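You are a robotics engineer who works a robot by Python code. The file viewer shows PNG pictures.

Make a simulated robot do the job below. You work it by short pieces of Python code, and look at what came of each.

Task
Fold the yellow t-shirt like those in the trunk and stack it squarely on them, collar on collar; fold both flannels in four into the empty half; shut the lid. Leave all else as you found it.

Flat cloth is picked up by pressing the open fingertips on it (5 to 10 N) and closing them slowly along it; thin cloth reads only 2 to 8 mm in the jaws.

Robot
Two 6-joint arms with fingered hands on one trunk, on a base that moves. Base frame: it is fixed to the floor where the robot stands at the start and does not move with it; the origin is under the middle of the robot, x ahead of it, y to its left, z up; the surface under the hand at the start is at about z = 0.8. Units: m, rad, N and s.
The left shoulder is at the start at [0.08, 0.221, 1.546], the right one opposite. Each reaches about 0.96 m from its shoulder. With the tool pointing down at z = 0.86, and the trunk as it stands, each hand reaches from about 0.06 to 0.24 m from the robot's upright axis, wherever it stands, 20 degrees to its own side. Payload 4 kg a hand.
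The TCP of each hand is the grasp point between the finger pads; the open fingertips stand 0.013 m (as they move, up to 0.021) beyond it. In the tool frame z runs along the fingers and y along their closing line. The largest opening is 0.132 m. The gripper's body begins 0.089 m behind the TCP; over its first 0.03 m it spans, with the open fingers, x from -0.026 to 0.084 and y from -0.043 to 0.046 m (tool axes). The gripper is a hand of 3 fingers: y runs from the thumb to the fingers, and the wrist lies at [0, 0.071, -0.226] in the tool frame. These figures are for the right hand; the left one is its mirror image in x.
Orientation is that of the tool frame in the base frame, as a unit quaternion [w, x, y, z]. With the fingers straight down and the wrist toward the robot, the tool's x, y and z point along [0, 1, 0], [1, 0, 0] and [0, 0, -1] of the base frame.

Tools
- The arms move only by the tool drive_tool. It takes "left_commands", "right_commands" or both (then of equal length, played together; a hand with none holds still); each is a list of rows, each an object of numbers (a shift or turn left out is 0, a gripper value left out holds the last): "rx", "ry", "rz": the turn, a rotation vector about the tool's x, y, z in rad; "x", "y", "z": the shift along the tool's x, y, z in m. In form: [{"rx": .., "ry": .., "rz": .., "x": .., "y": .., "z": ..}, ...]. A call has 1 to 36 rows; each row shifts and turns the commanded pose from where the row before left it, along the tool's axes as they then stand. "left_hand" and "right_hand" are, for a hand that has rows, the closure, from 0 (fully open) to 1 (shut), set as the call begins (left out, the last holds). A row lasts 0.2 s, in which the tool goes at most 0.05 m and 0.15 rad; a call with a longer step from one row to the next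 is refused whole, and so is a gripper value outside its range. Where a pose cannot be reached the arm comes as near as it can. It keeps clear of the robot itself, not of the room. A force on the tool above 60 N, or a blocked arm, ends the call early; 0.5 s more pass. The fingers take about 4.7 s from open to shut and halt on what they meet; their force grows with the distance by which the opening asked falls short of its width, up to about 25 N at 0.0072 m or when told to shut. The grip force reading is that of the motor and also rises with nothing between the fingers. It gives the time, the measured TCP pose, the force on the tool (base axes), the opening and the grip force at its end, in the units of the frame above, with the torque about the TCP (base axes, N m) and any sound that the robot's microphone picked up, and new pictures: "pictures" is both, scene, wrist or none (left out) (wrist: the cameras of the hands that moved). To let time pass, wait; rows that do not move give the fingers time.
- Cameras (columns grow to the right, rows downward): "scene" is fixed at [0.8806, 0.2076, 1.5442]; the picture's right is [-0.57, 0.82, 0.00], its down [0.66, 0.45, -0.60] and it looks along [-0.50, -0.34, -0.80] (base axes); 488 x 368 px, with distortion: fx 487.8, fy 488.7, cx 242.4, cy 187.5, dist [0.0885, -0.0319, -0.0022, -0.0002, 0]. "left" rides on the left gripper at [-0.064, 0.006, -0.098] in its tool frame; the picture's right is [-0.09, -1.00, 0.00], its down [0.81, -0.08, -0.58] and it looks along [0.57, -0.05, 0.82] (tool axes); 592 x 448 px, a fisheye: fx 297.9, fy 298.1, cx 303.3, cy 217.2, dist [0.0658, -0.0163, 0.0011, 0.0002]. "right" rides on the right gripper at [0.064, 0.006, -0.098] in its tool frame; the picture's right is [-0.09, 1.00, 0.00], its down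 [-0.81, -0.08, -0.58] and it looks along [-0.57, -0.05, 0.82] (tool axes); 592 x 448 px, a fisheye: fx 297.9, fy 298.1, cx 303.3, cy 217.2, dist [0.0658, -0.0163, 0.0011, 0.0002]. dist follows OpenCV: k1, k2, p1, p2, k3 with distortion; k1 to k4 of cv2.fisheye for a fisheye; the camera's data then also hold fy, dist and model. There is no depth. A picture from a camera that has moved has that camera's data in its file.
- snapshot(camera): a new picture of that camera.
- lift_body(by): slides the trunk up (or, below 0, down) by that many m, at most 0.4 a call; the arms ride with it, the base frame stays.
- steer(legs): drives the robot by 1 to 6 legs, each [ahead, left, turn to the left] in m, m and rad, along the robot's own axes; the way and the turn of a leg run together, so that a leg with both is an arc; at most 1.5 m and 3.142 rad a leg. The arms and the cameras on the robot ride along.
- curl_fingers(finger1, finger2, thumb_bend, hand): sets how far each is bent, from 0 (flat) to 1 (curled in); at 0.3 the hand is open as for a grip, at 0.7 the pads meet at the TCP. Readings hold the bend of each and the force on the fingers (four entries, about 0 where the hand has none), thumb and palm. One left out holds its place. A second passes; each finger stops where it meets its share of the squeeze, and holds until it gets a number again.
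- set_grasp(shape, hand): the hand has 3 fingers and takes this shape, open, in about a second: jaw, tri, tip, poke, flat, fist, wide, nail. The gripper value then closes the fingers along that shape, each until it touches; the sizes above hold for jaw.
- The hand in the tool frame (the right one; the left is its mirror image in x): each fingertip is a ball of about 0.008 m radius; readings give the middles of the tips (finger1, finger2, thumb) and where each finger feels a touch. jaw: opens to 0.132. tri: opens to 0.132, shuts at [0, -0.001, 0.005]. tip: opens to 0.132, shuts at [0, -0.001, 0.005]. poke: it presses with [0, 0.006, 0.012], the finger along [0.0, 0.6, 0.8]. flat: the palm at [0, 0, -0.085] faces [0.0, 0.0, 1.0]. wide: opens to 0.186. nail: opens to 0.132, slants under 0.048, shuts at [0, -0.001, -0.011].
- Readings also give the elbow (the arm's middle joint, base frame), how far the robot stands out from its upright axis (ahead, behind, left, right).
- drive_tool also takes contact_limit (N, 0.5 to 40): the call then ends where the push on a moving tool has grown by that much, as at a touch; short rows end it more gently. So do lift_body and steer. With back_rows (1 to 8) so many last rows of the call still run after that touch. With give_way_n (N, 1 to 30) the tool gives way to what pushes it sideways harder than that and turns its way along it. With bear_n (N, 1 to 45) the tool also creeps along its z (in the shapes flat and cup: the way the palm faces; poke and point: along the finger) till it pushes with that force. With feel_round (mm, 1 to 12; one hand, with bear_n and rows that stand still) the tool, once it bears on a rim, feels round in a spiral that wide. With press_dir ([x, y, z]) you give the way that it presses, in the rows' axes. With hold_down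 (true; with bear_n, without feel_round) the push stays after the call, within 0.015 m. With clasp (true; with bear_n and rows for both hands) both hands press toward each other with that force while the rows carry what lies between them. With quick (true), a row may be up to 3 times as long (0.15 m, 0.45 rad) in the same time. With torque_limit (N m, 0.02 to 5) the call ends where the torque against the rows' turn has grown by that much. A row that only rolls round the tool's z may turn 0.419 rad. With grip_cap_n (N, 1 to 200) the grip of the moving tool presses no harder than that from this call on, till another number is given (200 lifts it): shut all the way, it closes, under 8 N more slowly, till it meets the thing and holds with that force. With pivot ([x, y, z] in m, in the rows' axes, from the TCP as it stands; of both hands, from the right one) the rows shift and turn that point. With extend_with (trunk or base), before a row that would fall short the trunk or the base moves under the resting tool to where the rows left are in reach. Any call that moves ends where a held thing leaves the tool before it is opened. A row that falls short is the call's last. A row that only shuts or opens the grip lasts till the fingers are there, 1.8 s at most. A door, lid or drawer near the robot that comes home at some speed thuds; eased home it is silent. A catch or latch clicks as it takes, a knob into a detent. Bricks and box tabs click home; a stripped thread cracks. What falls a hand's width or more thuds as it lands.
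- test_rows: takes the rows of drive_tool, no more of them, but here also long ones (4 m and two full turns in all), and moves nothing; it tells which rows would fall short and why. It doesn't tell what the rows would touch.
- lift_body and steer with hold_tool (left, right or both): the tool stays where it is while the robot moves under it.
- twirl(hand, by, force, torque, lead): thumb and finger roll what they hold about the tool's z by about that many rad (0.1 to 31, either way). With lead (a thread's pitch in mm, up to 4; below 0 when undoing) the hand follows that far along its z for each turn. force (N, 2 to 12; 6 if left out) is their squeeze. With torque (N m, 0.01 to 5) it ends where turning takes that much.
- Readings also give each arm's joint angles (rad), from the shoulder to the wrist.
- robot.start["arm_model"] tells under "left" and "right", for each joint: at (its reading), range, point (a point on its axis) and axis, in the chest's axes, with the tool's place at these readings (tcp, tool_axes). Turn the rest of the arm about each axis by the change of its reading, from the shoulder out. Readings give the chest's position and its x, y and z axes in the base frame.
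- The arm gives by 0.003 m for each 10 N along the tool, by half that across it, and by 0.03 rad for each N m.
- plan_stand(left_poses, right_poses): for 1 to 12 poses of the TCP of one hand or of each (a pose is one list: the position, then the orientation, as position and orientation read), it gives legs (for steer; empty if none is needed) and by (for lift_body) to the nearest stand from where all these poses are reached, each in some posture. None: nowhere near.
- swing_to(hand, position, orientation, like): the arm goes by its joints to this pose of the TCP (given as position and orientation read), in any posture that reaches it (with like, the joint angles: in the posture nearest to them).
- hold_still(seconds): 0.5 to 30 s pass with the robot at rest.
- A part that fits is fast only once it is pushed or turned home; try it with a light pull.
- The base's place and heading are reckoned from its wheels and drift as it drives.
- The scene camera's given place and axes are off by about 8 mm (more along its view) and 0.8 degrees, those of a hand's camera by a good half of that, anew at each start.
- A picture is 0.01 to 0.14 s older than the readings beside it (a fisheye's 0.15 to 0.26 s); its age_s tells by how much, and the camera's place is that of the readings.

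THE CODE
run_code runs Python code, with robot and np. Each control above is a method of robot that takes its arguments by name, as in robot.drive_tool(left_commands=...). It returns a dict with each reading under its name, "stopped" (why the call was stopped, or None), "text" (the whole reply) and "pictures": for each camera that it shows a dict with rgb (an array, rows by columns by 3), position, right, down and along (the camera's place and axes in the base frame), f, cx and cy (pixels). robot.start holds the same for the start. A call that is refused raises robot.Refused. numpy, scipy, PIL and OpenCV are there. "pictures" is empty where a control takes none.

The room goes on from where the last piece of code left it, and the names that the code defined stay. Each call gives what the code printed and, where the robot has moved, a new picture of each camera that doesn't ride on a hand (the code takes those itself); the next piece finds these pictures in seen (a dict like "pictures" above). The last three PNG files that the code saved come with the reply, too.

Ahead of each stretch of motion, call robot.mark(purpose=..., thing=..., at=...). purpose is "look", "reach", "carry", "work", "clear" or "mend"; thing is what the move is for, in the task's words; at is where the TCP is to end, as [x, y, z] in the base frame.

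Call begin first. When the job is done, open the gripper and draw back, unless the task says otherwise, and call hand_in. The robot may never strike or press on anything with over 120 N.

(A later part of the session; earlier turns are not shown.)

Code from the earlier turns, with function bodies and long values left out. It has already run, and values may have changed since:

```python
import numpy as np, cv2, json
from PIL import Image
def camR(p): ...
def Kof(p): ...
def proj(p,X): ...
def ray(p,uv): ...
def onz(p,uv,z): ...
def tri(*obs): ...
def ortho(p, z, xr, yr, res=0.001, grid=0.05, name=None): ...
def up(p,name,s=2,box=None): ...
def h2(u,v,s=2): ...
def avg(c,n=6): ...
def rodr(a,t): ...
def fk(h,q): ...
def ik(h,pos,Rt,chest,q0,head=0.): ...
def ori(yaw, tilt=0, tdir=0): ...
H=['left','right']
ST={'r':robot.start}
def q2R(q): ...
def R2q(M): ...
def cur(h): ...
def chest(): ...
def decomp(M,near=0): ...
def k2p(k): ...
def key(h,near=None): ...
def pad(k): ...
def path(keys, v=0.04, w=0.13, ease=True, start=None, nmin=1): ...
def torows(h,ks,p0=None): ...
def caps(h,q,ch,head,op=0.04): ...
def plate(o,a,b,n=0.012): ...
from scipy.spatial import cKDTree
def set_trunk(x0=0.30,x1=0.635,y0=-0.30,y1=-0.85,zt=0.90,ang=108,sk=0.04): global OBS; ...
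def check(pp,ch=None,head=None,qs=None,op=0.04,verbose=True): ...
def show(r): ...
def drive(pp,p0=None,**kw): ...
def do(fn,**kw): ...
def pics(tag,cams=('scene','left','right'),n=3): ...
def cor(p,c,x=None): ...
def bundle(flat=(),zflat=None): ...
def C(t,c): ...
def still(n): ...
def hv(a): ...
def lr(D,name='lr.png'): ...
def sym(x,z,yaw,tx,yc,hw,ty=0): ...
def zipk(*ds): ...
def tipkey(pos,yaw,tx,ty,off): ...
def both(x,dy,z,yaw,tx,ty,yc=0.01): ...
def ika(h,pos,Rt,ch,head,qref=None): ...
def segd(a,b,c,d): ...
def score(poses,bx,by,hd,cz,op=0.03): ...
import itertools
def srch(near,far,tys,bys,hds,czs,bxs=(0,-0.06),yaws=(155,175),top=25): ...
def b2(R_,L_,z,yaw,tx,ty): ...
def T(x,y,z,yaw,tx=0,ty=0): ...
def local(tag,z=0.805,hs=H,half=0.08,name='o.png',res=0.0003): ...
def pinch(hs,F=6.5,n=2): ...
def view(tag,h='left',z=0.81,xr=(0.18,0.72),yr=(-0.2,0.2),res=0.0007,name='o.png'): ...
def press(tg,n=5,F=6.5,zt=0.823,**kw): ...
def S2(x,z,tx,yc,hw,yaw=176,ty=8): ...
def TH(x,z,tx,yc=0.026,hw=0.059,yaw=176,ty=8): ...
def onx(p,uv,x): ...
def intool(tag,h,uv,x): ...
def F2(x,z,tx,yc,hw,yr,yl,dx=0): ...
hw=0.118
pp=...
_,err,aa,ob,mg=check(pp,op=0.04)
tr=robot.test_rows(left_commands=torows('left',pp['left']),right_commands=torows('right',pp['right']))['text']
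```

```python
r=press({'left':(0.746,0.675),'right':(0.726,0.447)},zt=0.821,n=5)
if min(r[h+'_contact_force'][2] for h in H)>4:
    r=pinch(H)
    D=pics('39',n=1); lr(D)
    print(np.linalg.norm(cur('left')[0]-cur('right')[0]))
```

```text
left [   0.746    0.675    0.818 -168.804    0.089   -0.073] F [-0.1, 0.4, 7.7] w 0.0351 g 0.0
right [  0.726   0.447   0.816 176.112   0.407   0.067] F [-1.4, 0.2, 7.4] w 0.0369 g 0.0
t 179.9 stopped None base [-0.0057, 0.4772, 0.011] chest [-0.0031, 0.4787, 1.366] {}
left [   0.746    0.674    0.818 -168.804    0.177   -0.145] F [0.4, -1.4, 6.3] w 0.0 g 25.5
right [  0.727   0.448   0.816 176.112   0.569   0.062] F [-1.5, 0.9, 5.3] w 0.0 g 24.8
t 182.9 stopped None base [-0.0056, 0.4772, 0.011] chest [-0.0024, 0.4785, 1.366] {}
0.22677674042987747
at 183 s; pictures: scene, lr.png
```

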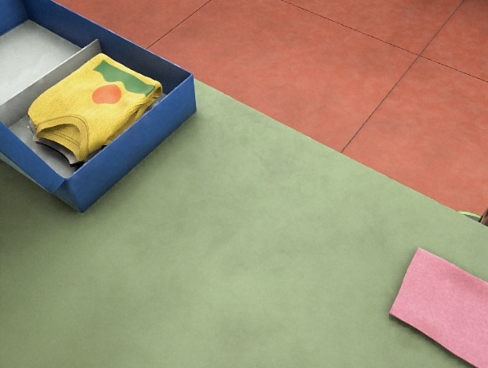

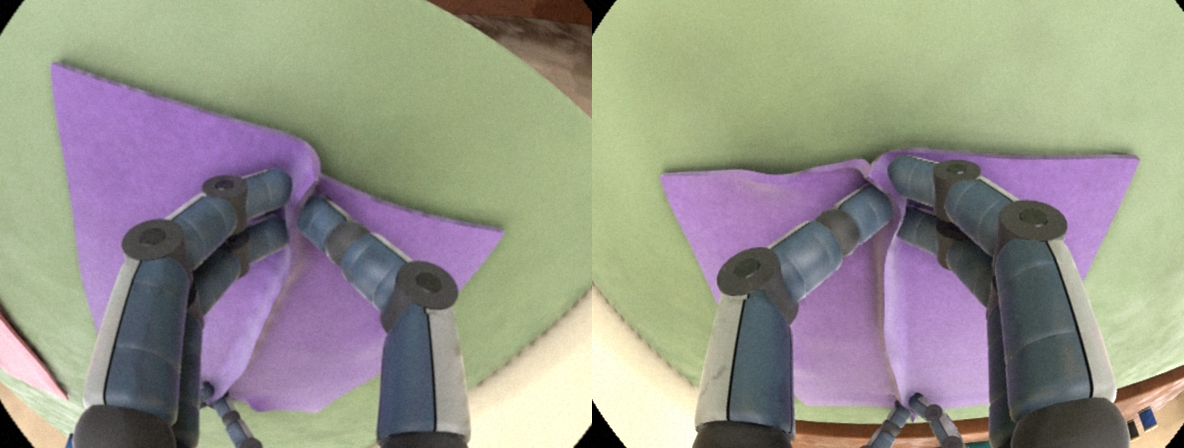

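```python
hw=0.1138
pp=path(zipk(F2(0.734,0.87,0,0.561,0.1135,177,-169,0.009),F2(0.722,0.94,5,0.563,hw,179,-169,0.004),F2(0.705,0.957,9,0.566,hw,180,-169),F2(0.682,0.932,12,0.568,hw,180,-169),F2(0.643,0.915,15,0.568,hw,180,-169),F2(0.595,0.88,20,0.568,hw,180,-169),F2(0.555,0.843,24,0.568,hw,180,-169),F2(0.538,0.824,25,0.568,hw,180,-169)),v=0.02,w=0.1)
_,err,aa,ob,mg=check(pp,op=0.0)
if aa[0]>0.0 and max(e[0] for e in err.values())<0.002:
    robot.mark(purpose='work',thing='purple flannel',at=[0.538,0.454,0.826])
    r=drive(pp)
    r=do('drive_tool',left_commands=still(1),right_commands=still(1),left_hand=0.8,right_hand=0.8)
    D=pics('40',n=2); lr(D)
```

```text
rows 21 ik {'right': (0.0, 20.0), 'left': (0.0, 20.0)} margin {'right': (0.21, 6.0, 8.0), 'left': (0.12, 6.0, 8.0)} dq 0.12 arm-arm (np.float64(0.054), 'wrist', 'wrist', 2) obst (np.float64(0.553), 'right', 'upper', 20)
left [   0.535    0.683    0.826 -168.95    24.608    0.083] F [-0.7, 0.0, 1.6] w 0.0 g 25.2
right [  0.535   0.453   0.827 179.834  24.495  -0.035] F [0.0, 0.1, -1.4] w 0.0002 g 25.3
t 187.7 stopped None base [-0.0057, 0.4772, 0.011] chest [-0.0036, 0.4788, 1.366] {}
left [   0.535    0.683    0.826 -168.95    24.679    0.172] F [-0.4, 2.0, 1.1] w 0.0275 g 0.1
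right [  0.535   0.453   0.826 179.834  24.495  -0.199] F [0.3, -1.9, -1.6] w 0.0277 g 0.3
t 188.9 stopped None base [-0.0057, 0.4772, 0.011] chest [-0.0035, 0.4788, 1.3659] {}
at 189 s; pictures: scene, lr.png
```

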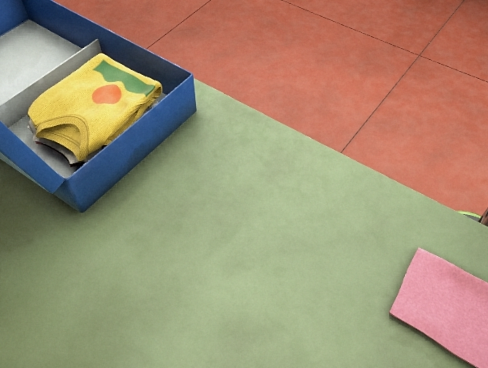

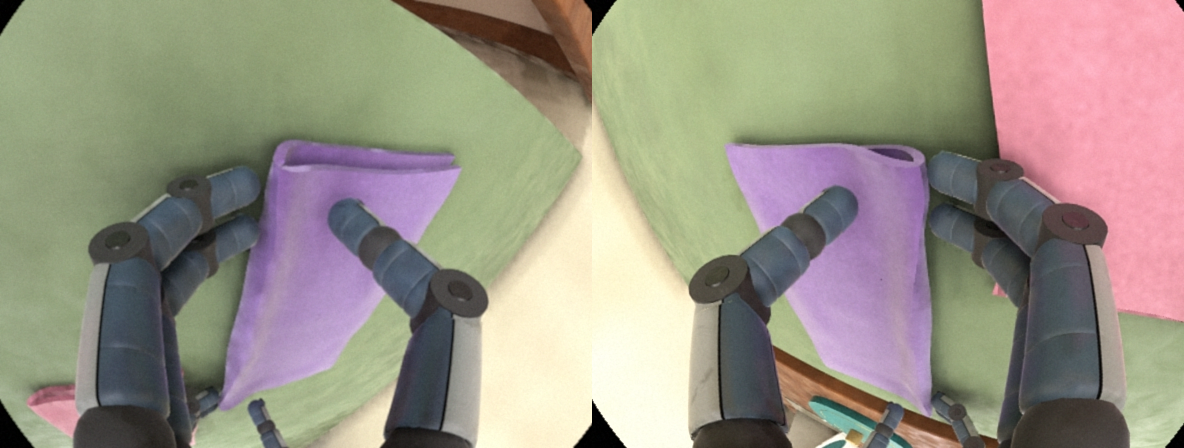

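```python
print('floor edge right',onz(C('8','left'),[(210+100/4,230+520/4),(210+290/4,230+578/4)],0.0))
robot.mark(purpose='reach',thing='flannels',at=[0.435,0.37,0.818])
r=do('lift_body',by=0.08)
D=pics('41',n=1)
pp=path({'right':[T(0.49,0.39,0.90,140,12),T(0.45,0.365,0.875,103,4),T(0.437,0.367,0.85,90)],
         'left':[T(0.56,0.64,0.90,-135,12),T(0.59,0.585,0.875,-103,4),T(0.60,0.57,0.85,-90)]},v=0.04,w=0.14)
_,err,aa,ob,mg=check(pp,op=0.04)
tr=robot.test_rows(left_commands=torows('left',pp['left']),right_commands=torows('right',pp['right']))['text'];print(tr[:100])
a=ortho(C('41','left'),0.808,(0.3,0.75),(0.18,0.76),res=0.0009); b=ortho(C('41','right'),0.808,(0.3,0.75),(0.18,0.76),res=0.0009)
Image.fromarray(np.hstack([a,b])).save('o.png')
```

```text
floor edge right [[-0.249 -2.453  0.   ]
 [ 0.195 -2.424  0.   ]]
left [   0.534    0.683    0.905 -168.95    24.522    0.156] F [-0.6, 1.9, 0.2] w 0.0274 g 0.1
right [  0.535   0.453   0.906 179.834  24.495  -0.199] F [-0.5, -1.7, -1.9] w 0.0275 g 0.1
t 190.4 stopped None base [-0.0057, 0.4772, 0.011] chest [-0.0034, 0.4788, 1.4462] {}
rows 13 ik {'right': (0.0, 12.0), 'left': (0.0, 12.0)} margin {'right': (0.04, 5.0, 12.0), 'left': (0.27, 5.0, 12.0)} dq 0.16 arm-arm (np.float64(0.003), 'fore', 'wrist', 11) obst (np.float64(0.569), 'right', 'upper', 2)
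every row is in reach
left fingertips at the last pose, as now bent (base frame): [[0.589, 0.549, 0.
at 190 s; pictures: scene, o.png
```

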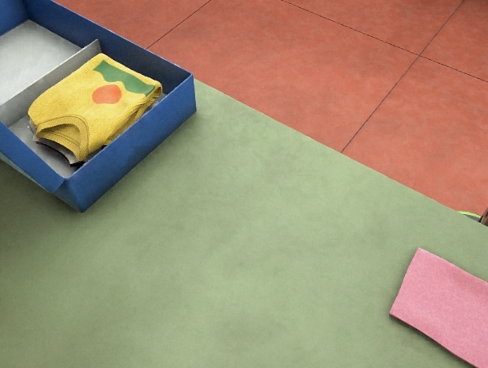

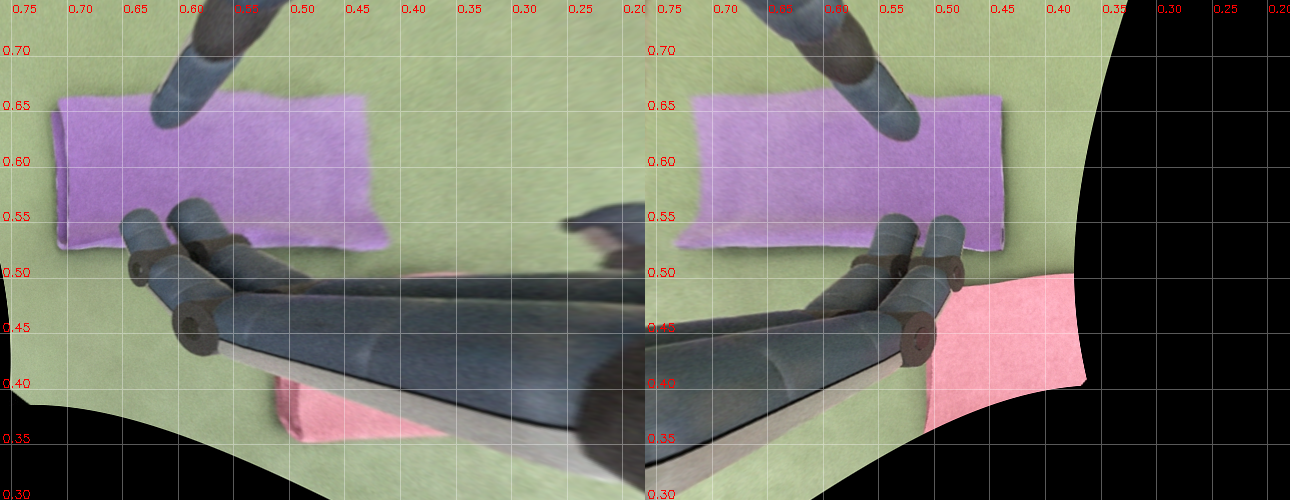

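```python
pp=path({'right':[T(0.49,0.385,0.895,140,12),T(0.445,0.36,0.868,103,4),T(0.431,0.366,0.84,90)],
         'left':[T(0.56,0.645,0.90,-135,12),T(0.588,0.59,0.87,-103,4),T(0.596,0.574,0.84,-90)]},v=0.04,w=0.14)
_,err,aa,ob,mg=check(pp,op=0.04)
tr=robot.test_rows(left_commands=torows('left',pp['left']),right_commands=torows('right',pp['right']))['text'];print(tr[:100])
if aa[0]>0.0 and tr.startswith('every'):
    r=drive(pp,left_hand=0.69,right_hand=0.69)
    D=pics('42',n=2); lr(D); local('42',z=0.807,half=0.16,res=0.0006,name='a.png')
```

```text
rows 13 ik {'right': (0.0, 12.0), 'left': (0.0, 12.0)} margin {'right': (0.06, 5.0, 12.0), 'left': (0.29, 5.0, 12.0)} dq 0.17 arm-arm (np.float64(0.01), 'fore', 'wrist', 12) obst (np.float64(0.569), 'right', 'upper', 3)
every row is in reach
left fingertips at the last pose, as now bent (base frame): [[0.585, 0.553, 0.
left [  0.597   0.573   0.847 -90.344   0.573  -0.002] F [0.3, 0.4, 0.7] w 0.041 g 0.0
right [ 0.432  0.366  0.844 90.229  0.229 -0.114] F [-0.6, -0.6, 0.3] w 0.0412 g 0.1
t 194.4 stopped None base [-0.0057, 0.4772, 0.011] chest [-0.002, 0.4781, 1.4462] {}
at 194 s; pictures: scene, lr.png, a.png
```

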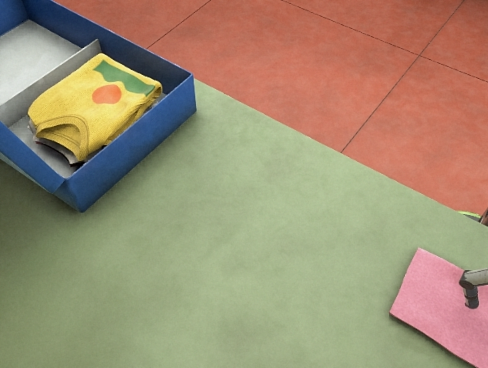

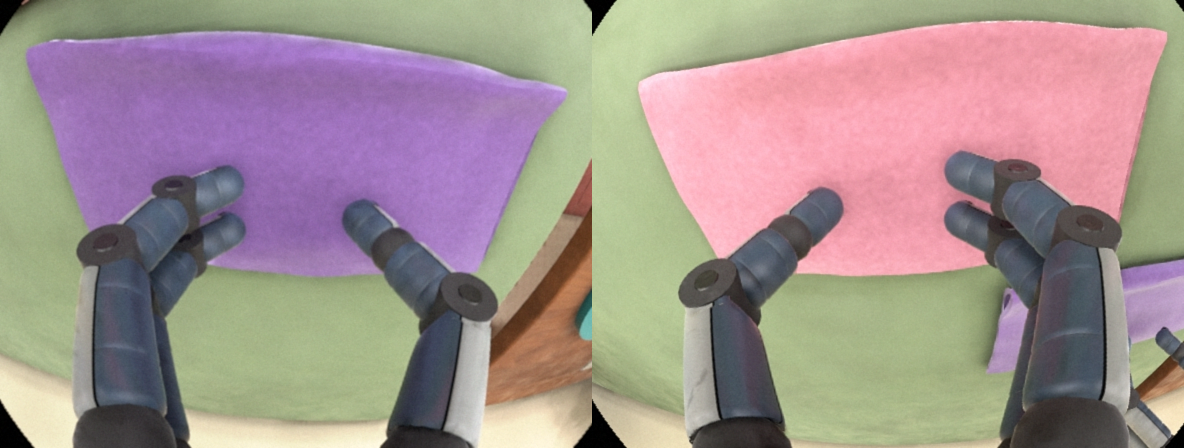

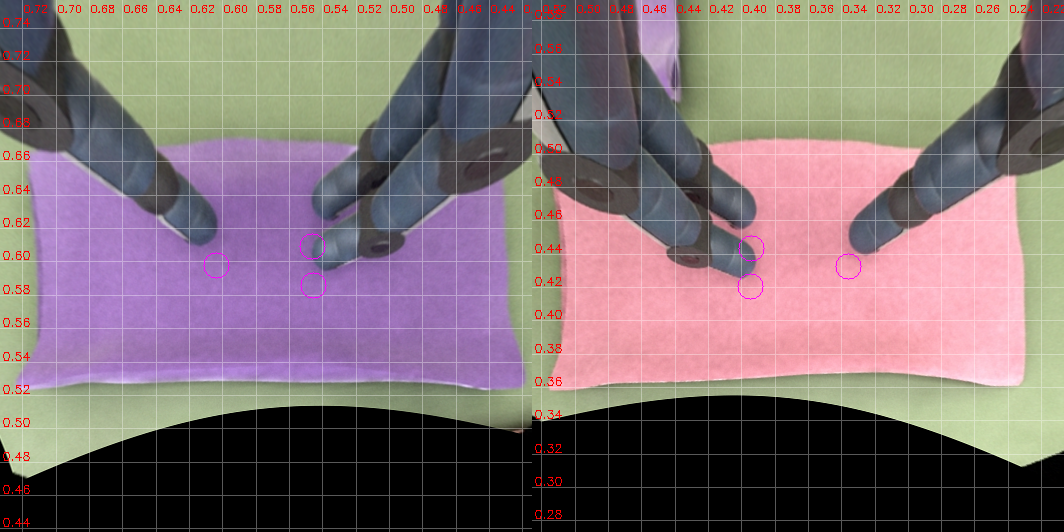

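```python
r=press({'left':(0.596,0.571),'right':(0.433,0.3665)},zt=0.822,n=6,F=7)
if min(r[h+'_contact_force'][2] for h in H)>4:
    r=pinch(H,F=7)
    D=pics('43',n=1); lr(D)
```

```text
left [  0.596   0.57    0.82  -90.344   0.573  -0.116] F [-0.7, 1.5, 7.8] w 0.0389 g 0.0
right [ 0.434  0.367  0.82  90.115  0.344  0.   ] F [-1.0, -0.8, 8.0] w 0.0385 g 0.0
t 196.9 stopped None base [-0.0057, 0.4772, 0.011] chest [-0.0039, 0.4782, 1.4462] {}
left [  0.597   0.571   0.82  -90.344   0.802  -0.002] F [1.3, -0.4, 5.3] w 0.0079 g 24.8
right [ 0.434  0.368  0.82  90.115  0.344  0.   ] F [0.0, 1.3, 5.1] w 0.0068 g 24.7
t 199.4 stopped None base [-0.0056, 0.4772, 0.011] chest [-0.0029, 0.4781, 1.4462] {}
at 199 s; pictures: scene, lr.png
```

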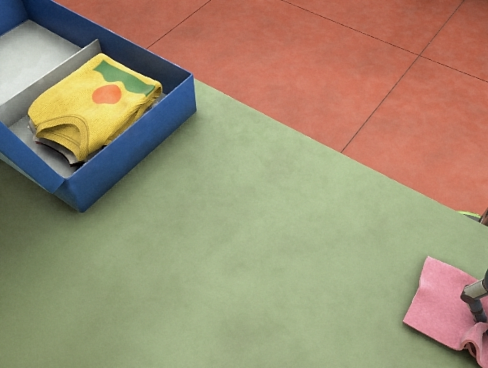

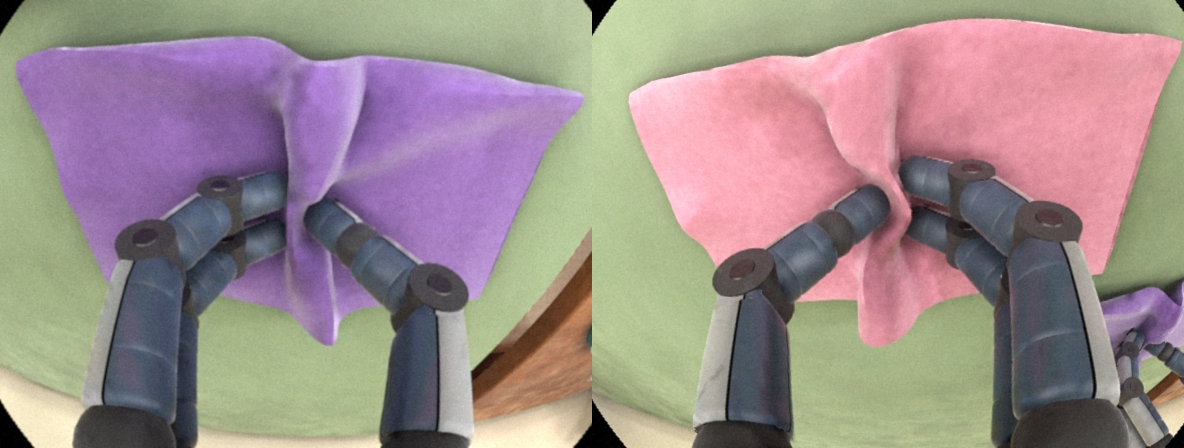

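```python
robot.mark(purpose='carry',thing='flannels',at=[0.535,-0.75,0.83])
r=do('lift_body',by=0.135)
D=pics('44',n=2); lr(D); up(D['scene'],'s.png',4,(340,200,488,368))
cz=ST['r']['chest position'][2]
for nm,h,ks in [('R carry','right',[(0.50,-0.92,1.075,y,0,0) for y in (90,100,110,120)]),('L carry','left',[(0.48,-0.44,1.075,y,0,0) for y in (-90,-100,-110,-120)]),
   ('R lay','right',[(0.53,-0.60,0.97,90,0,8),(0.53,-0.66,0.91,90,0,15),(0.53,-0.745,0.83,90,0,20)]),('L lay','left',[(0.375,-0.78,0.97,-90,0,-8),(0.375,-0.72,0.91,-90,0,-15),(0.375,-0.64,0.83,-90,-6,-20)])]:
    for c_ in (cz,1.52):
        print(nm,c_,[round(float(ika(h,*k2p(T(*k)),np.array([-0.072,-0.66,c_]),0)[1]),2) for k in ks])
```

```text
left [  0.596   0.571   0.952 -90.344   0.573  -0.002] F [0.5, 0.5, -0.2] w 0.0077 g 24.8
right [ 0.434  0.367  0.952 90.115  0.229 -0.114] F [-0.9, -0.3, -1.0] w 0.0067 g 25.8
t 201.7 stopped None base [-0.0057, 0.4772, 0.011] chest [-0.0013, 0.4781, 1.5806] {}
R carry 1.5806 [0.17, 0.26, 0.36, 0.46]
R carry 1.52 [0.05, 0.14, 0.23, 0.32]
L carry 1.5806 [0.1, 0.2, 0.3, 0.39]
L carry 1.52 [-0.02, 0.08, 0.17, 0.26]
R lay 1.5806 [-0.06, 0.03, -0.03]
R lay 1.52 [0.21, 0.38, 0.29]
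L lay 1.5806 [0.08, 0.29, 0.56]
L lay 1.52 [-0.09, 0.11, 0.35]
at 204 s; pictures: scene, lr.png, s.png
```

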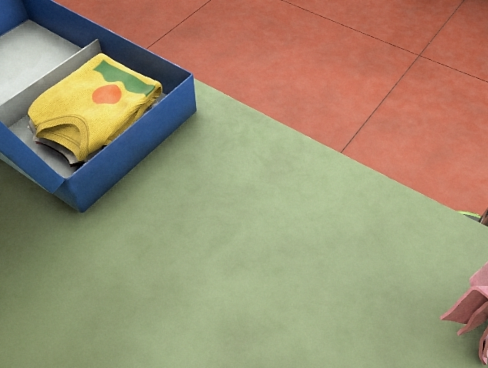

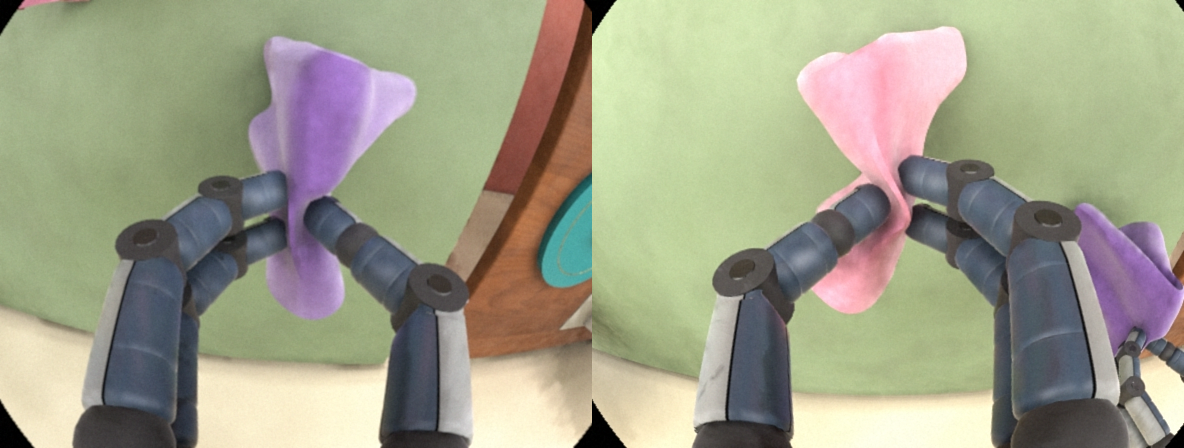

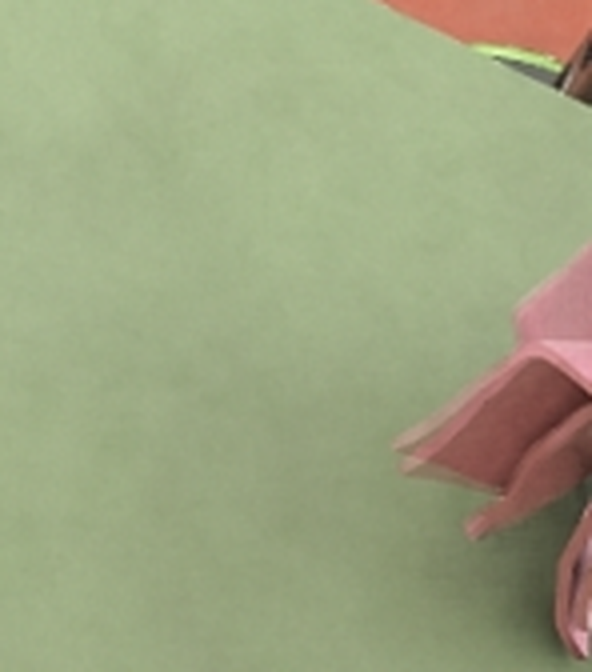

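```python
for bx_,by_,c_ in itertools.product([-0.05,-0.07],[-0.62,-0.68],[1.54,1.56,1.58]):
    f=lambda h,ks:min(round(float(ika(h,*k2p(T(*k)),np.array([bx_+0.003,by_,c_]),0)[1]),2) for k in ks)
    print(bx_,by_,c_,f('right',[(0.53,-0.61,0.97,90,0,8),(0.53,-0.66,0.91,90,0,15),(0.53,-0.745,0.83,90,0,20)]),f('left',[(0.375,-0.78,0.97,-90,0,-8),(0.375,-0.72,0.91,-90,0,-15),(0.375,-0.64,0.83,-90,-6,-20)]),f('left',[(0.375,-0.74,1.07,-110,8,-8)]))
pp=path({'right':[T(0.47,0.33,1.01,95),T(0.55,0.25,1.085,100)],'left':[T(0.585,0.61,1.01,-95),T(0.55,0.68,1.085,-100)]},v=0.03,w=0.1)
_,err,aa,ob,mg=check(pp,op=0.0)
if aa[0]>0.0 and max(e[0] for e in err.values())<0.002:
    r=drive(pp)
    D=pics('45',n=2); lr(D); up(D['scene'],'s.png',4,(300,180,488,368))
```

```text
-0.05 -0.62 1.54 0.17 -0.05 -0.09
-0.05 -0.62 1.56 0.22 0.01 -0.05
-0.05 -0.62 1.58 -0.06 0.07 -0.01
-0.05 -0.68 1.54 0.2 -0.08 -0.08
-0.05 -0.68 1.56 0.09 -0.03 -0.04
-0.05 -0.68 1.58 -0.02 0.02 0.01
-0.07 -0.62 1.54 0.22 -0.02 -0.06
-0.07 -0.62 1.56 -0.09 0.04 -0.02
-0.07 -0.62 1.58 -0.02 0.1 0.02
-0.07 -0.68 1.54 0.07 -0.05 -0.05
-0.07 -0.68 1.56 -0.02 -0.0 -0.01
-0.07 -0.68 1.58 -0.12 0.05 0.04
rows 9 ik {'right': (0.0, 8.0), 'left': (0.0, 8.0)} margin {'right': (0.11, 5.0, 2.0), 'left': (0.15, 5.0, 8.0)} dq 0.13 arm-arm (np.float64(0.014), 'fore', 'wrist', 0) obst (np.float64(0.517), 'right', 't1', 8)
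left [  0.55    0.68    1.09  -99.756  -0.343   0.029] F [0.8, 0.4, -0.3] w 0.0077 g 25.0
right [  0.549   0.25    1.09  100.098  -0.02    0.228] F [-0.6, 0.4, -0.6] w 0.0068 g 25.1
t 207.2 stopped None base [-0.0057, 0.4772, 0.011] chest [-0.0012, 0.4782, 1.5806] {}
at 208 s; pictures: scene, lr.png, s.png
```

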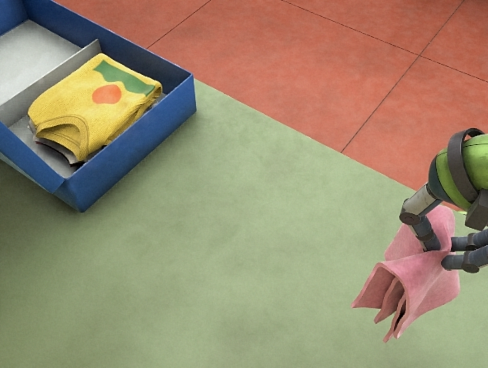

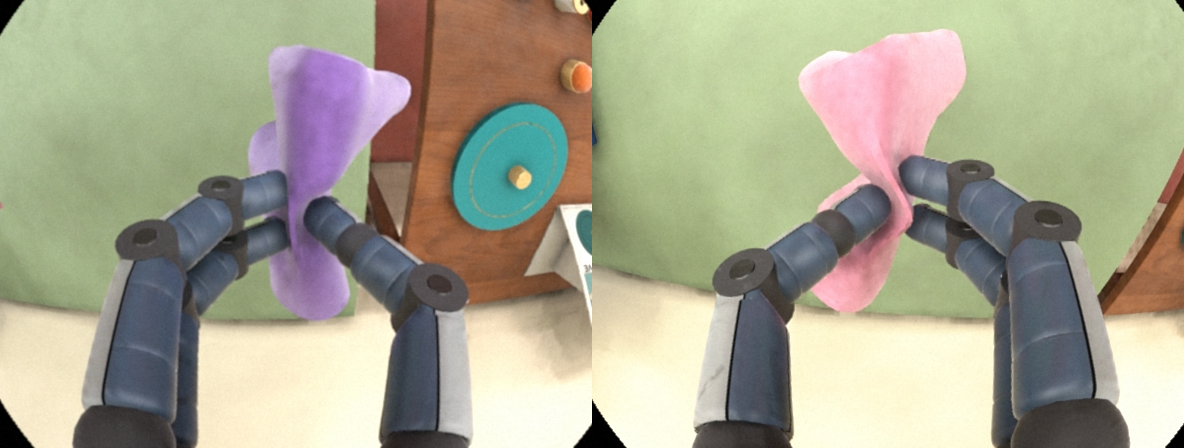

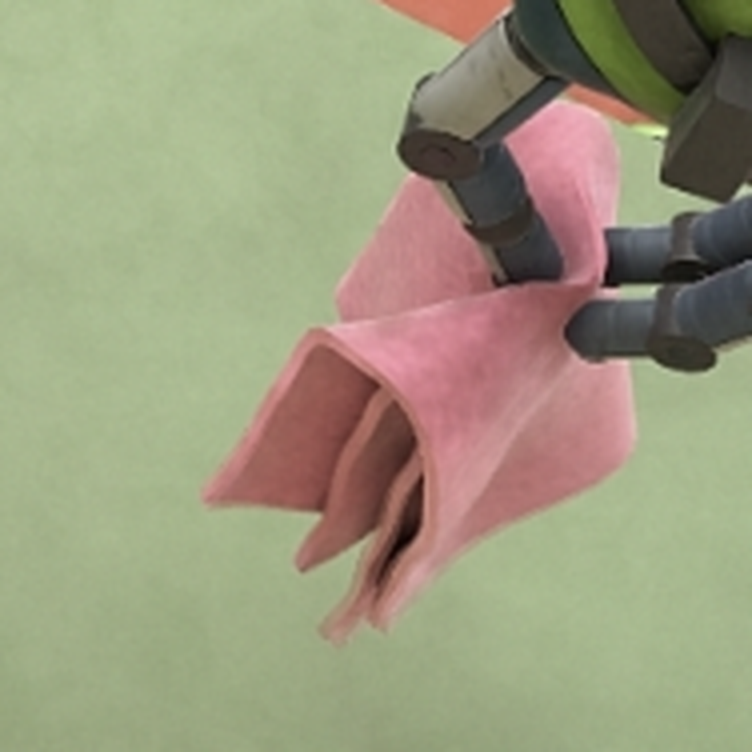

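```python
def Rk(x,ln): return [(x,-0.775,1.06,100,0,0),(x,-0.78,0.955,90,0,0),(x,-0.71,0.91,90,0,-ln*0.6),(x,-0.635,0.83,90,0,-ln)]
def Lk(x,ln): return [(x,-0.62,1.06,-105,0,0),(x,-0.61,0.955,-90,0,0),(x,-0.68,0.91,-90,0,ln*0.6),(x,-0.755,0.83,-90,-6*(x<0.4),ln)]
res=[]
for bx_,by_ in itertools.product([-0.05,-0.08,-0.11],[-0.58,-0.62,-0.66,-0.70,-0.75]):
    for xr,xl in [(0.53,0.375),(0.375,0.53)]:
        o=[]
        for h,ks in (('right',Rk(xr,15)),('left',Lk(xl,15))):
            o.append(max((min(round(float(ika(h,*k2p(T(*k)),np.array([bx_+0.003,by_,c_]),0)[1]),2) for k in ks),c_) for c_ in (1.46,1.48,1.50,1.52,1.54,1.56,1.58)))
        res.append((min(o[0][0],o[1][0]),bx_,by_,xr,o))
for x in sorted(res,reverse=True)[:14]: print(x)
```

```text
(-0.08, -0.05, -0.66, 0.53, [(-0.06, 1.48), (-0.08, 1.58)])
(-0.08, -0.05, -0.66, 0.375, [(-0.04, 1.58), (-0.08, 1.46)])
(-0.08, -0.05, -0.7, 0.53, [(-0.08, 1.48), (-0.06, 1.58)])
(-0.08, -0.05, -0.7, 0.375, [(-0.08, 1.58), (-0.06, 1.46)])
(-0.08, -0.08, -0.7, 0.375, [(-0.07, 1.58), (-0.08, 1.46)])
(-0.09, -0.08, -0.66, 0.53, [(-0.07, 1.46), (-0.09, 1.56)])
(-0.09, -0.08, -0.7, 0.53, [(-0.09, 1.46), (-0.06, 1.56)])
(-0.09, -0.11, -0.66, 0.53, [(-0.09, 1.46), (-0.09, 1.54)])
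(-0.1, -0.08, -0.66, 0.375, [(-0.04, 1.56), (-0.1, 1.46)])
(-0.1, -0.08, -0.75, 0.375, [(-0.1, 1.58), (-0.06, 1.46)])
(-0.1, -0.11, -0.7, 0.375, [(-0.07, 1.56), (-0.1, 1.46)])
(-0.1, -0.11, -0.75, 0.375, [(-0.1, 1.56), (-0.08, 1.46)])
(-0.11, -0.05, -0.62, 0.53, [(-0.04, 1.48), (-0.11, 1.58)])
(-0.11, -0.05, -0.62, 0.375, [(-0.02, 1.58), (-0.11, 1.46)])
at 208 s; pictures: none, as the robot has not moved
```

```python
def Rk(x,ln): return [(x,-0.77,1.06,112,14,8),(x,-0.775,0.955,92,10,5),(x,-0.71,0.91,90,6,0),(x,-0.635,0.83,90,0,-ln)]
def Lk(x,ln): return [(x,-0.62,1.06,-112,14,-8),(x,-0.615,0.955,-92,10,-5),(x,-0.68,0.91,-90,6,0),(x,-0.755,0.83,-90,0,ln)]
res=[]
for bx_,by_ in itertools.product([-0.05,-0.08,-0.11],[-0.58,-0.62,-0.66,-0.70,-0.75]):
    for xr,xl in [(0.53,0.375),(0.375,0.53)]:
        o=[]
        for h,ks in (('right',Rk(xr,10)),('left',Lk(xl,10))):
            o.append(max((min(round(float(ika(h,*k2p(T(*k)),np.array([bx_+0.003,by_,c_]),0)[1]),2) for k in ks),c_) for c_ in (1.46,1.48,1.50,1.52,1.54,1.56,1.58)))
        res.append((min(o[0][0],o[1][0]),bx_,by_,xr,o))
for x in sorted(res,reverse=True)[:12]: print(x)
```

```text
(-0.03, -0.05, -0.66, 0.53, [(-0.03, 1.46), (-0.02, 1.52)])
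(-0.03, -0.05, -0.75, 0.375, [(-0.03, 1.52), (-0.02, 1.46)])
(-0.04, -0.05, -0.62, 0.53, [(-0.01, 1.46), (-0.04, 1.52)])
(-0.04, -0.08, -0.62, 0.53, [(-0.03, 1.46), (-0.04, 1.5)])
(-0.04, -0.08, -0.75, 0.375, [(-0.03, 1.5), (-0.04, 1.46)])
(-0.05, -0.05, -0.7, 0.53, [(-0.05, 1.46), (0.05, 1.54)])
(-0.05, -0.05, -0.7, 0.375, [(0.01, 1.52), (-0.05, 1.46)])
(-0.05, -0.08, -0.66, 0.53, [(-0.05, 1.46), (-0.02, 1.5)])
(-0.06, -0.05, -0.58, 0.53, [(0.18, 1.46), (-0.06, 1.52)])
(-0.06, -0.11, -0.62, 0.53, [(-0.06, 1.46), (-0.05, 1.48)])
(-0.06, -0.11, -0.75, 0.375, [(-0.03, 1.48), (-0.06, 1.46)])
(-0.07, -0.05, -0.66, 0.375, [(0.09, 1.54), (-0.07, 1.46)])
at 208 s; pictures: none, as the robot has not moved
```

```python
for h,Kf in (('right',Rk),('left',Lk)):
    for x in (0.53,0.375):
        res=[]
        for bx_,by_,c_ in itertools.product([-0.01,-0.06,-0.11,-0.16],np.arange(-1.0,-0.34,0.05),(1.46,1.50,1.54,1.58)):
            res.append((min(round(float(ika(h,*k2p(T(*k)),np.array([bx_+0.003,by_,c_]),0)[1]),2) for k in Kf(x,12)),bx_,round(float(by_),2),c_))
        print(h,x,sorted(res,reverse=True)[:9])
```

```text
right 0.53 [(0.51, -0.01, -0.35, 1.54), (0.48, -0.01, -0.35, 1.5), (0.45, -0.01, -0.4, 1.54), (0.45, -0.06, -0.35, 1.46), (0.44, -0.06, -0.35, 1.5), (0.41, -0.01, -0.4, 1.5), (0.39, -0.01, -0.35, 1.46), (0.39, -0.06, -0.4, 1.46), (0.38, -0.06, -0.4, 1.5)]
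right 0.375 [(0.54, -0.11, -0.35, 1.58), (0.53, -0.16, -0.35, 1.54), (0.51, -0.06, -0.35, 1.58), (0.51, -0.11, -0.35, 1.54), (0.5, -0.11, -0.4, 1.58), (0.49, -0.16, -0.4, 1.54), (0.47, -0.16, -0.35, 1.5), (0.45, -0.06, -0.4, 1.58), (0.43, -0.11, -0.35, 1.5)]
left 0.53 [(0.47, -0.01, -1.0, 1.54), (0.42, -0.01, -1.0, 1.5), (0.4, -0.06, -1.0, 1.5), (0.4, -0.06, -1.0, 1.46), (0.38, -0.01, -0.95, 1.54), (0.36, -0.01, -0.95, 1.5), (0.35, -0.06, -0.95, 1.46), (0.34, -0.01, -1.0, 1.46), (0.31, -0.01, -0.9, 1.5)]
left 0.375 [(0.51, -0.11, -1.0, 1.58), (0.5, -0.16, -1.0, 1.54), (0.46, -0.06, -1.0, 1.58), (0.45, -0.11, -1.0, 1.54), (0.43, -0.11, -0.95, 1.58), (0.42, -0.06, -0.95, 1.58), (0.42, -0.16, -0.95, 1.54), (0.42, -0.16, -1.0, 1.5), (0.38, -0.11, -0.95, 1.54)]
at 208 s; pictures: none, as the robot has not moved
```

```python
for h,Kf,x,bs in (('right',Rk,0.53,[(0,-0.40),(0,-0.45),(0.0,-0.5)]),('left',Lk,0.375,[(-0.07,-0.8),(-0.07,-0.85),(-0.07,-0.9)])):
    for b in bs:
        print(h,b,[[round(float(ika(h,*k2p(T(*k)),np.array([b[0]+0.003,b[1],c_]),0)[1]),2) for k in Kf(x,15)] for c_ in (1.578,1.54)])
```

```text
right (0, -0.4) [[0.69, 0.7, 0.62, 0.07], [0.6, 0.61, 0.53, 0.46]]
right (0, -0.45) [[0.66, 0.63, 0.55, -0.02], [0.56, 0.54, 0.46, 0.36]]
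right (0.0, -0.5) [[0.6, 0.56, 0.48, -0.03], [0.5, 0.47, 0.39, 0.17]]
left (-0.07, -0.8) [[0.44, 0.39, 0.28, -0.01], [0.35, 0.3, 0.19, 0.19]]
left (-0.07, -0.85) [[0.42, 0.48, 0.35, 0.29], [0.33, 0.39, 0.27, 0.2]]
left (-0.07, -0.9) [[0.42, 0.57, 0.44, 0.35], [0.33, 0.48, 0.35, 0.24]]
at 208 s; pictures: none, as the robot has not moved
```

```python
robot.mark(purpose='carry',thing='flannels',at=[0.53,-0.635,0.83])
r=do('steer',legs=[[-0.015,-0.90,-0.011]])
D=pics('46',n=3); lr(D); up(D['scene'],'s.png',4,(0,0,260,230))
a=ortho(C('46','right'),0.805,(0.24,0.68),(-0.9,-0.5),res=0.0008); b=ortho(C('46','right'),0.902,(0.24,0.68),(-0.9,-0.5),res=0.0008)
Image.fromarray(np.hstack([a,b])).save('o.png')
```

```text
left [   0.539   -0.237    1.09  -100.098   -0.353   -0.084] F [0.3, 0.4, -0.3] w 0.0077 g 24.9
right [ 0.535 -0.668  1.09  99.756 -0.01   0.114] F [-0.2, -0.2, -0.8] w 0.0068 g 25.0
t 213.5 stopped None base [-0.0172, -0.4348, 0.005] chest [-0.0139, -0.4349, 1.5806] {}
at 216 s; pictures: scene, lr.png, s.png, o.png
```

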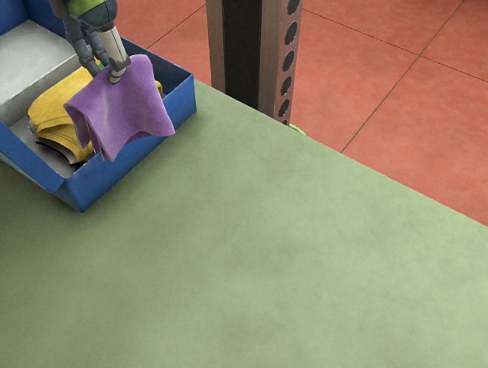

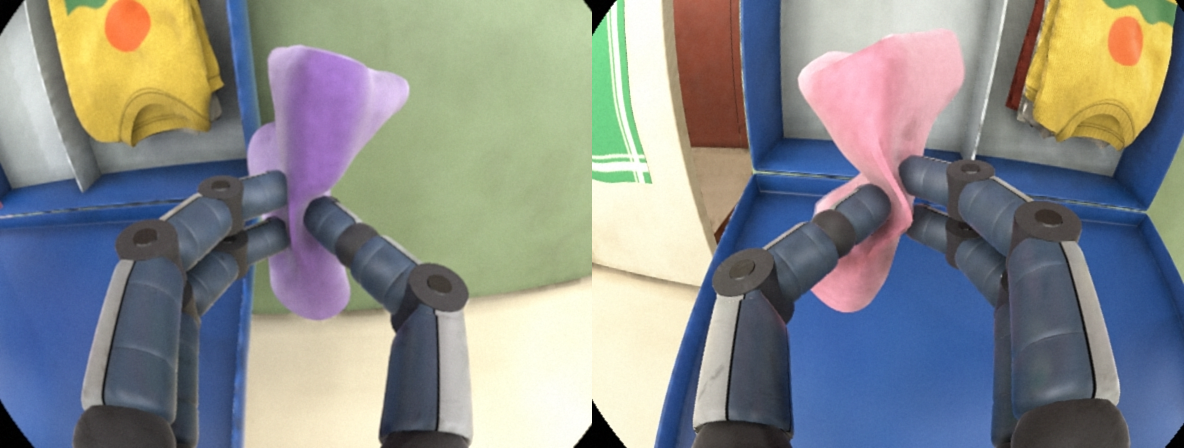

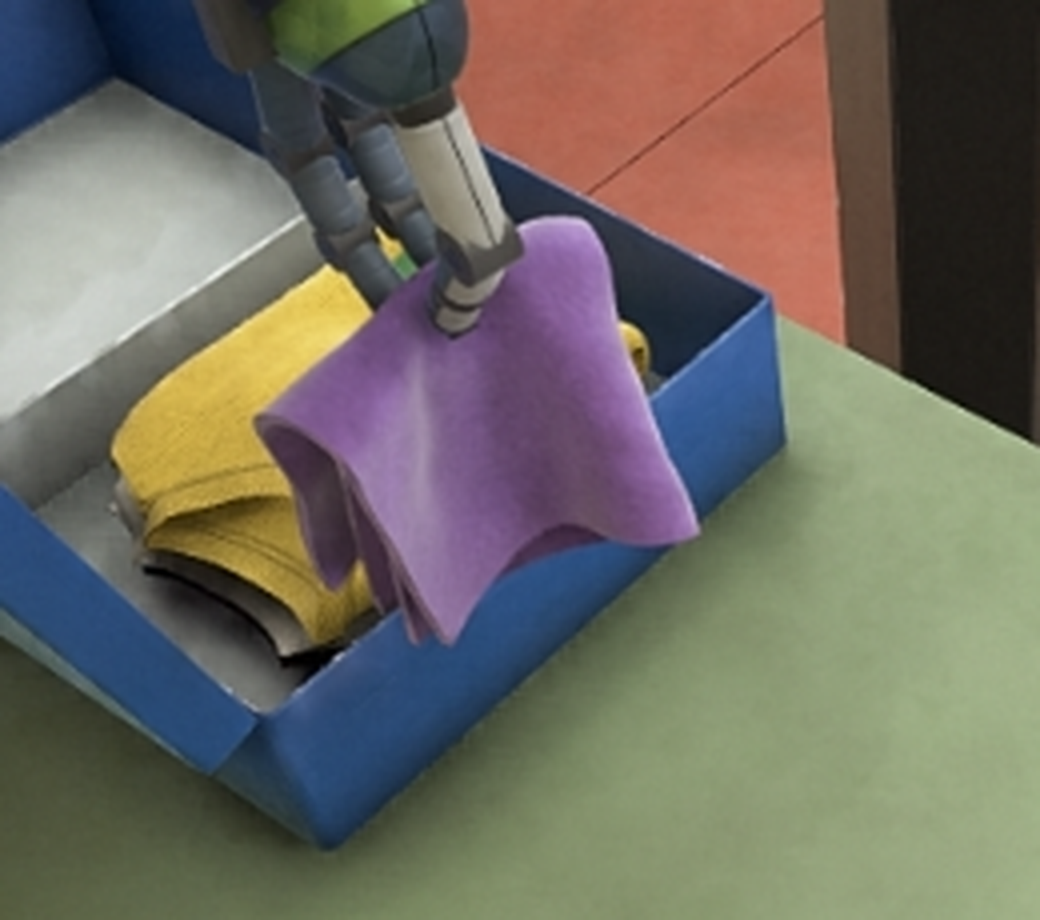

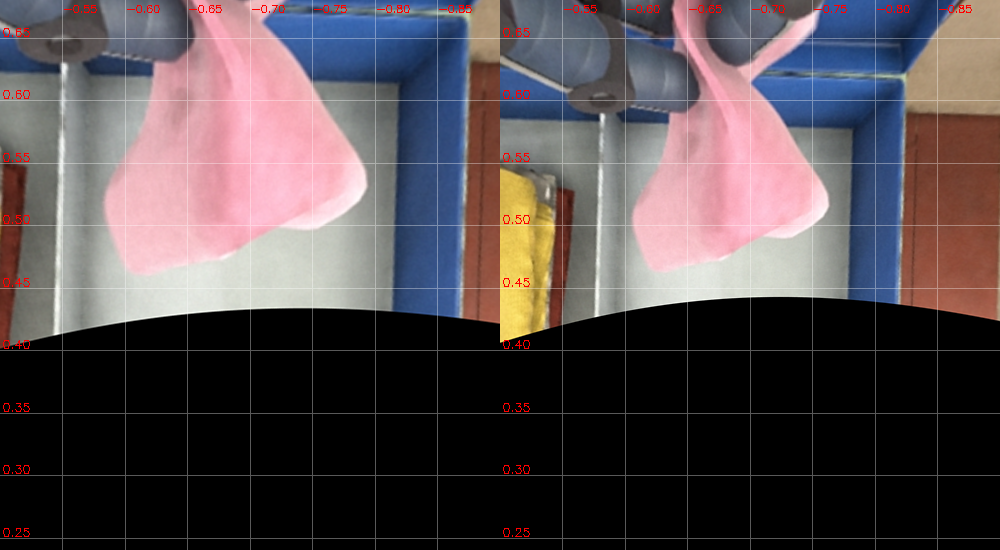

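```python
print('purple corner',tri((C('46','scene'),(174,133)),(C('46','left'),(408,90))))
print('pink corner',tri((C('45','scene'),(384,243)),(C('45','right'),(208,82))))
def set_trunk2():
    global OBS
    c=np.array([0.632,-0.303]); a=np.radians(-1.7); ex=np.array([np.cos(a),np.sin(a),0]); ey=np.array([-np.sin(a),np.cos(a),0]); ez=np.array([0,0,1.])
    o=np.array([*c,0.8]); d=0.33; w=0.52; hh=0.102; an=np.radians(105); u=(-np.cos(an)*ex+np.sin(an)*ez)*d; nn=(np.sin(an)*ex+np.cos(an)*ez)*0.022; hg=o+ez*hh
    Pp=[plate(o,-ex*d,ez*hh,0.006),plate(o-ey*w,-ex*d,ez*hh,0.006),plate(o,-ey*w,ez*hh,0.006),plate(o-ex*d,-ey*w,ez*hh,0.006),plate(o-ey*0.264,-ex*d,ez*0.068,0.006),
        plate(hg,u,nn),plate(hg-ey*w,u,nn),plate(hg+u,-ey*w,nn),plate(hg+nn,-ey*w,u)]
    OBS=cKDTree(np.vstack(Pp))
set_trunk2()
x=0.532
K=[T(x,-0.715,1.035,96,4,2),T(x,-0.75,0.995,91,4,3),T(x,-0.788,0.957,89,4,4),T(x,-0.745,0.94,88.5,3,2),T(x+0.001,-0.692,0.905,88.5,2,-2),T(x+0.002,-0.65,0.862,88.5,0,-6),T(x+0.002,-0.634,0.832,88.5,0,-6)]
c,hd=chest(); k0=key('right'); k0[2]-=0.04
pp=path({'right':K},v=0.02,w=0.1,start={'right':k0})
_=check(pp,ch=c-[0,0,0.04],op=0.0)
```

```text
purple corner (array([ 0.511, -0.161,  0.991]), [0.0023, 0.0023])
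pink corner (array([0.518, 0.186, 0.995]), [0.0007, 0.0007])
rows 20 ik {'right': (0.0, 19.0)} margin {'right': (0.2, 5.0, 0.0)} dq 0.1 arm-arm (np.float64(0.156), 'wrist', 'wrist', 0) obst (np.float64(0.009), 'right', 'f1', 19)
at 216 s; pictures: none, as the robot has not moved
```

```python
r=do('lift_body',by=-0.04,hold_tool='left')
K=[T(x,-0.71,1.0,93,4,2),T(x,-0.738,0.972,90,4,3),T(x,-0.778,0.952,89,4,4),T(x,-0.738,0.936,88.5,3,2),T(x+0.001,-0.688,0.903,88.5,2,-2),T(x+0.002,-0.648,0.862,88.5,0,-6),T(x+0.002,-0.632,0.83,88.5,0,-6)]
pp=path({'right':K},v=0.02,w=0.1)
_,err,aa,ob,mg=check(pp,op=0.0)
if ob[0]>0.003 and max(e[0] for e in err.values())<0.002:
    robot.mark(purpose='carry',thing='pink flannel',at=[0.534,-0.632,0.835])
    r=drive(pp)
    D=pics('47',n=2); up(D['right'],'r.png'); up(D['scene'],'s.png',5,(0,0,160,150))
```

```text
left [  0.538  -0.239   1.091 -99.984  -0.228   0.02 ] F [0.2, 1.0, -0.3] w 0.0077 g 25.1
right [ 0.535 -0.67   1.05  99.756 -0.019  0.228] F [-0.6, 0.4, -0.2] w 0.0068 g 25.0
t 217.8 stopped None base [-0.0172, -0.435, 0.003] chest [-0.0139, -0.437, 1.541] {}
rows 19 ik {'right': (0.0, 18.0)} margin {'right': (0.2, 5.0, 0.0)} dq 0.1 arm-arm (np.float64(0.155), 'wrist', 'wrist', 0) obst (np.float64(0.006), 'right', 'f1', 18)
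left [   0.538   -0.238    1.09  -100.098   -0.342    0.03 ] F [0.3, 1.0, -0.2] w 0.0077 g 24.8
right [ 0.534 -0.631  0.835 88.509  0.037 -5.96 ] F [-1.0, -0.1, 1.2] w 0.0067 g 25.1
t 222.3 stopped None base [-0.0172, -0.435, 0.003] chest [-0.0141, -0.4365, 1.5411] {}
at 222 s; pictures: scene, r.png, s.png
```

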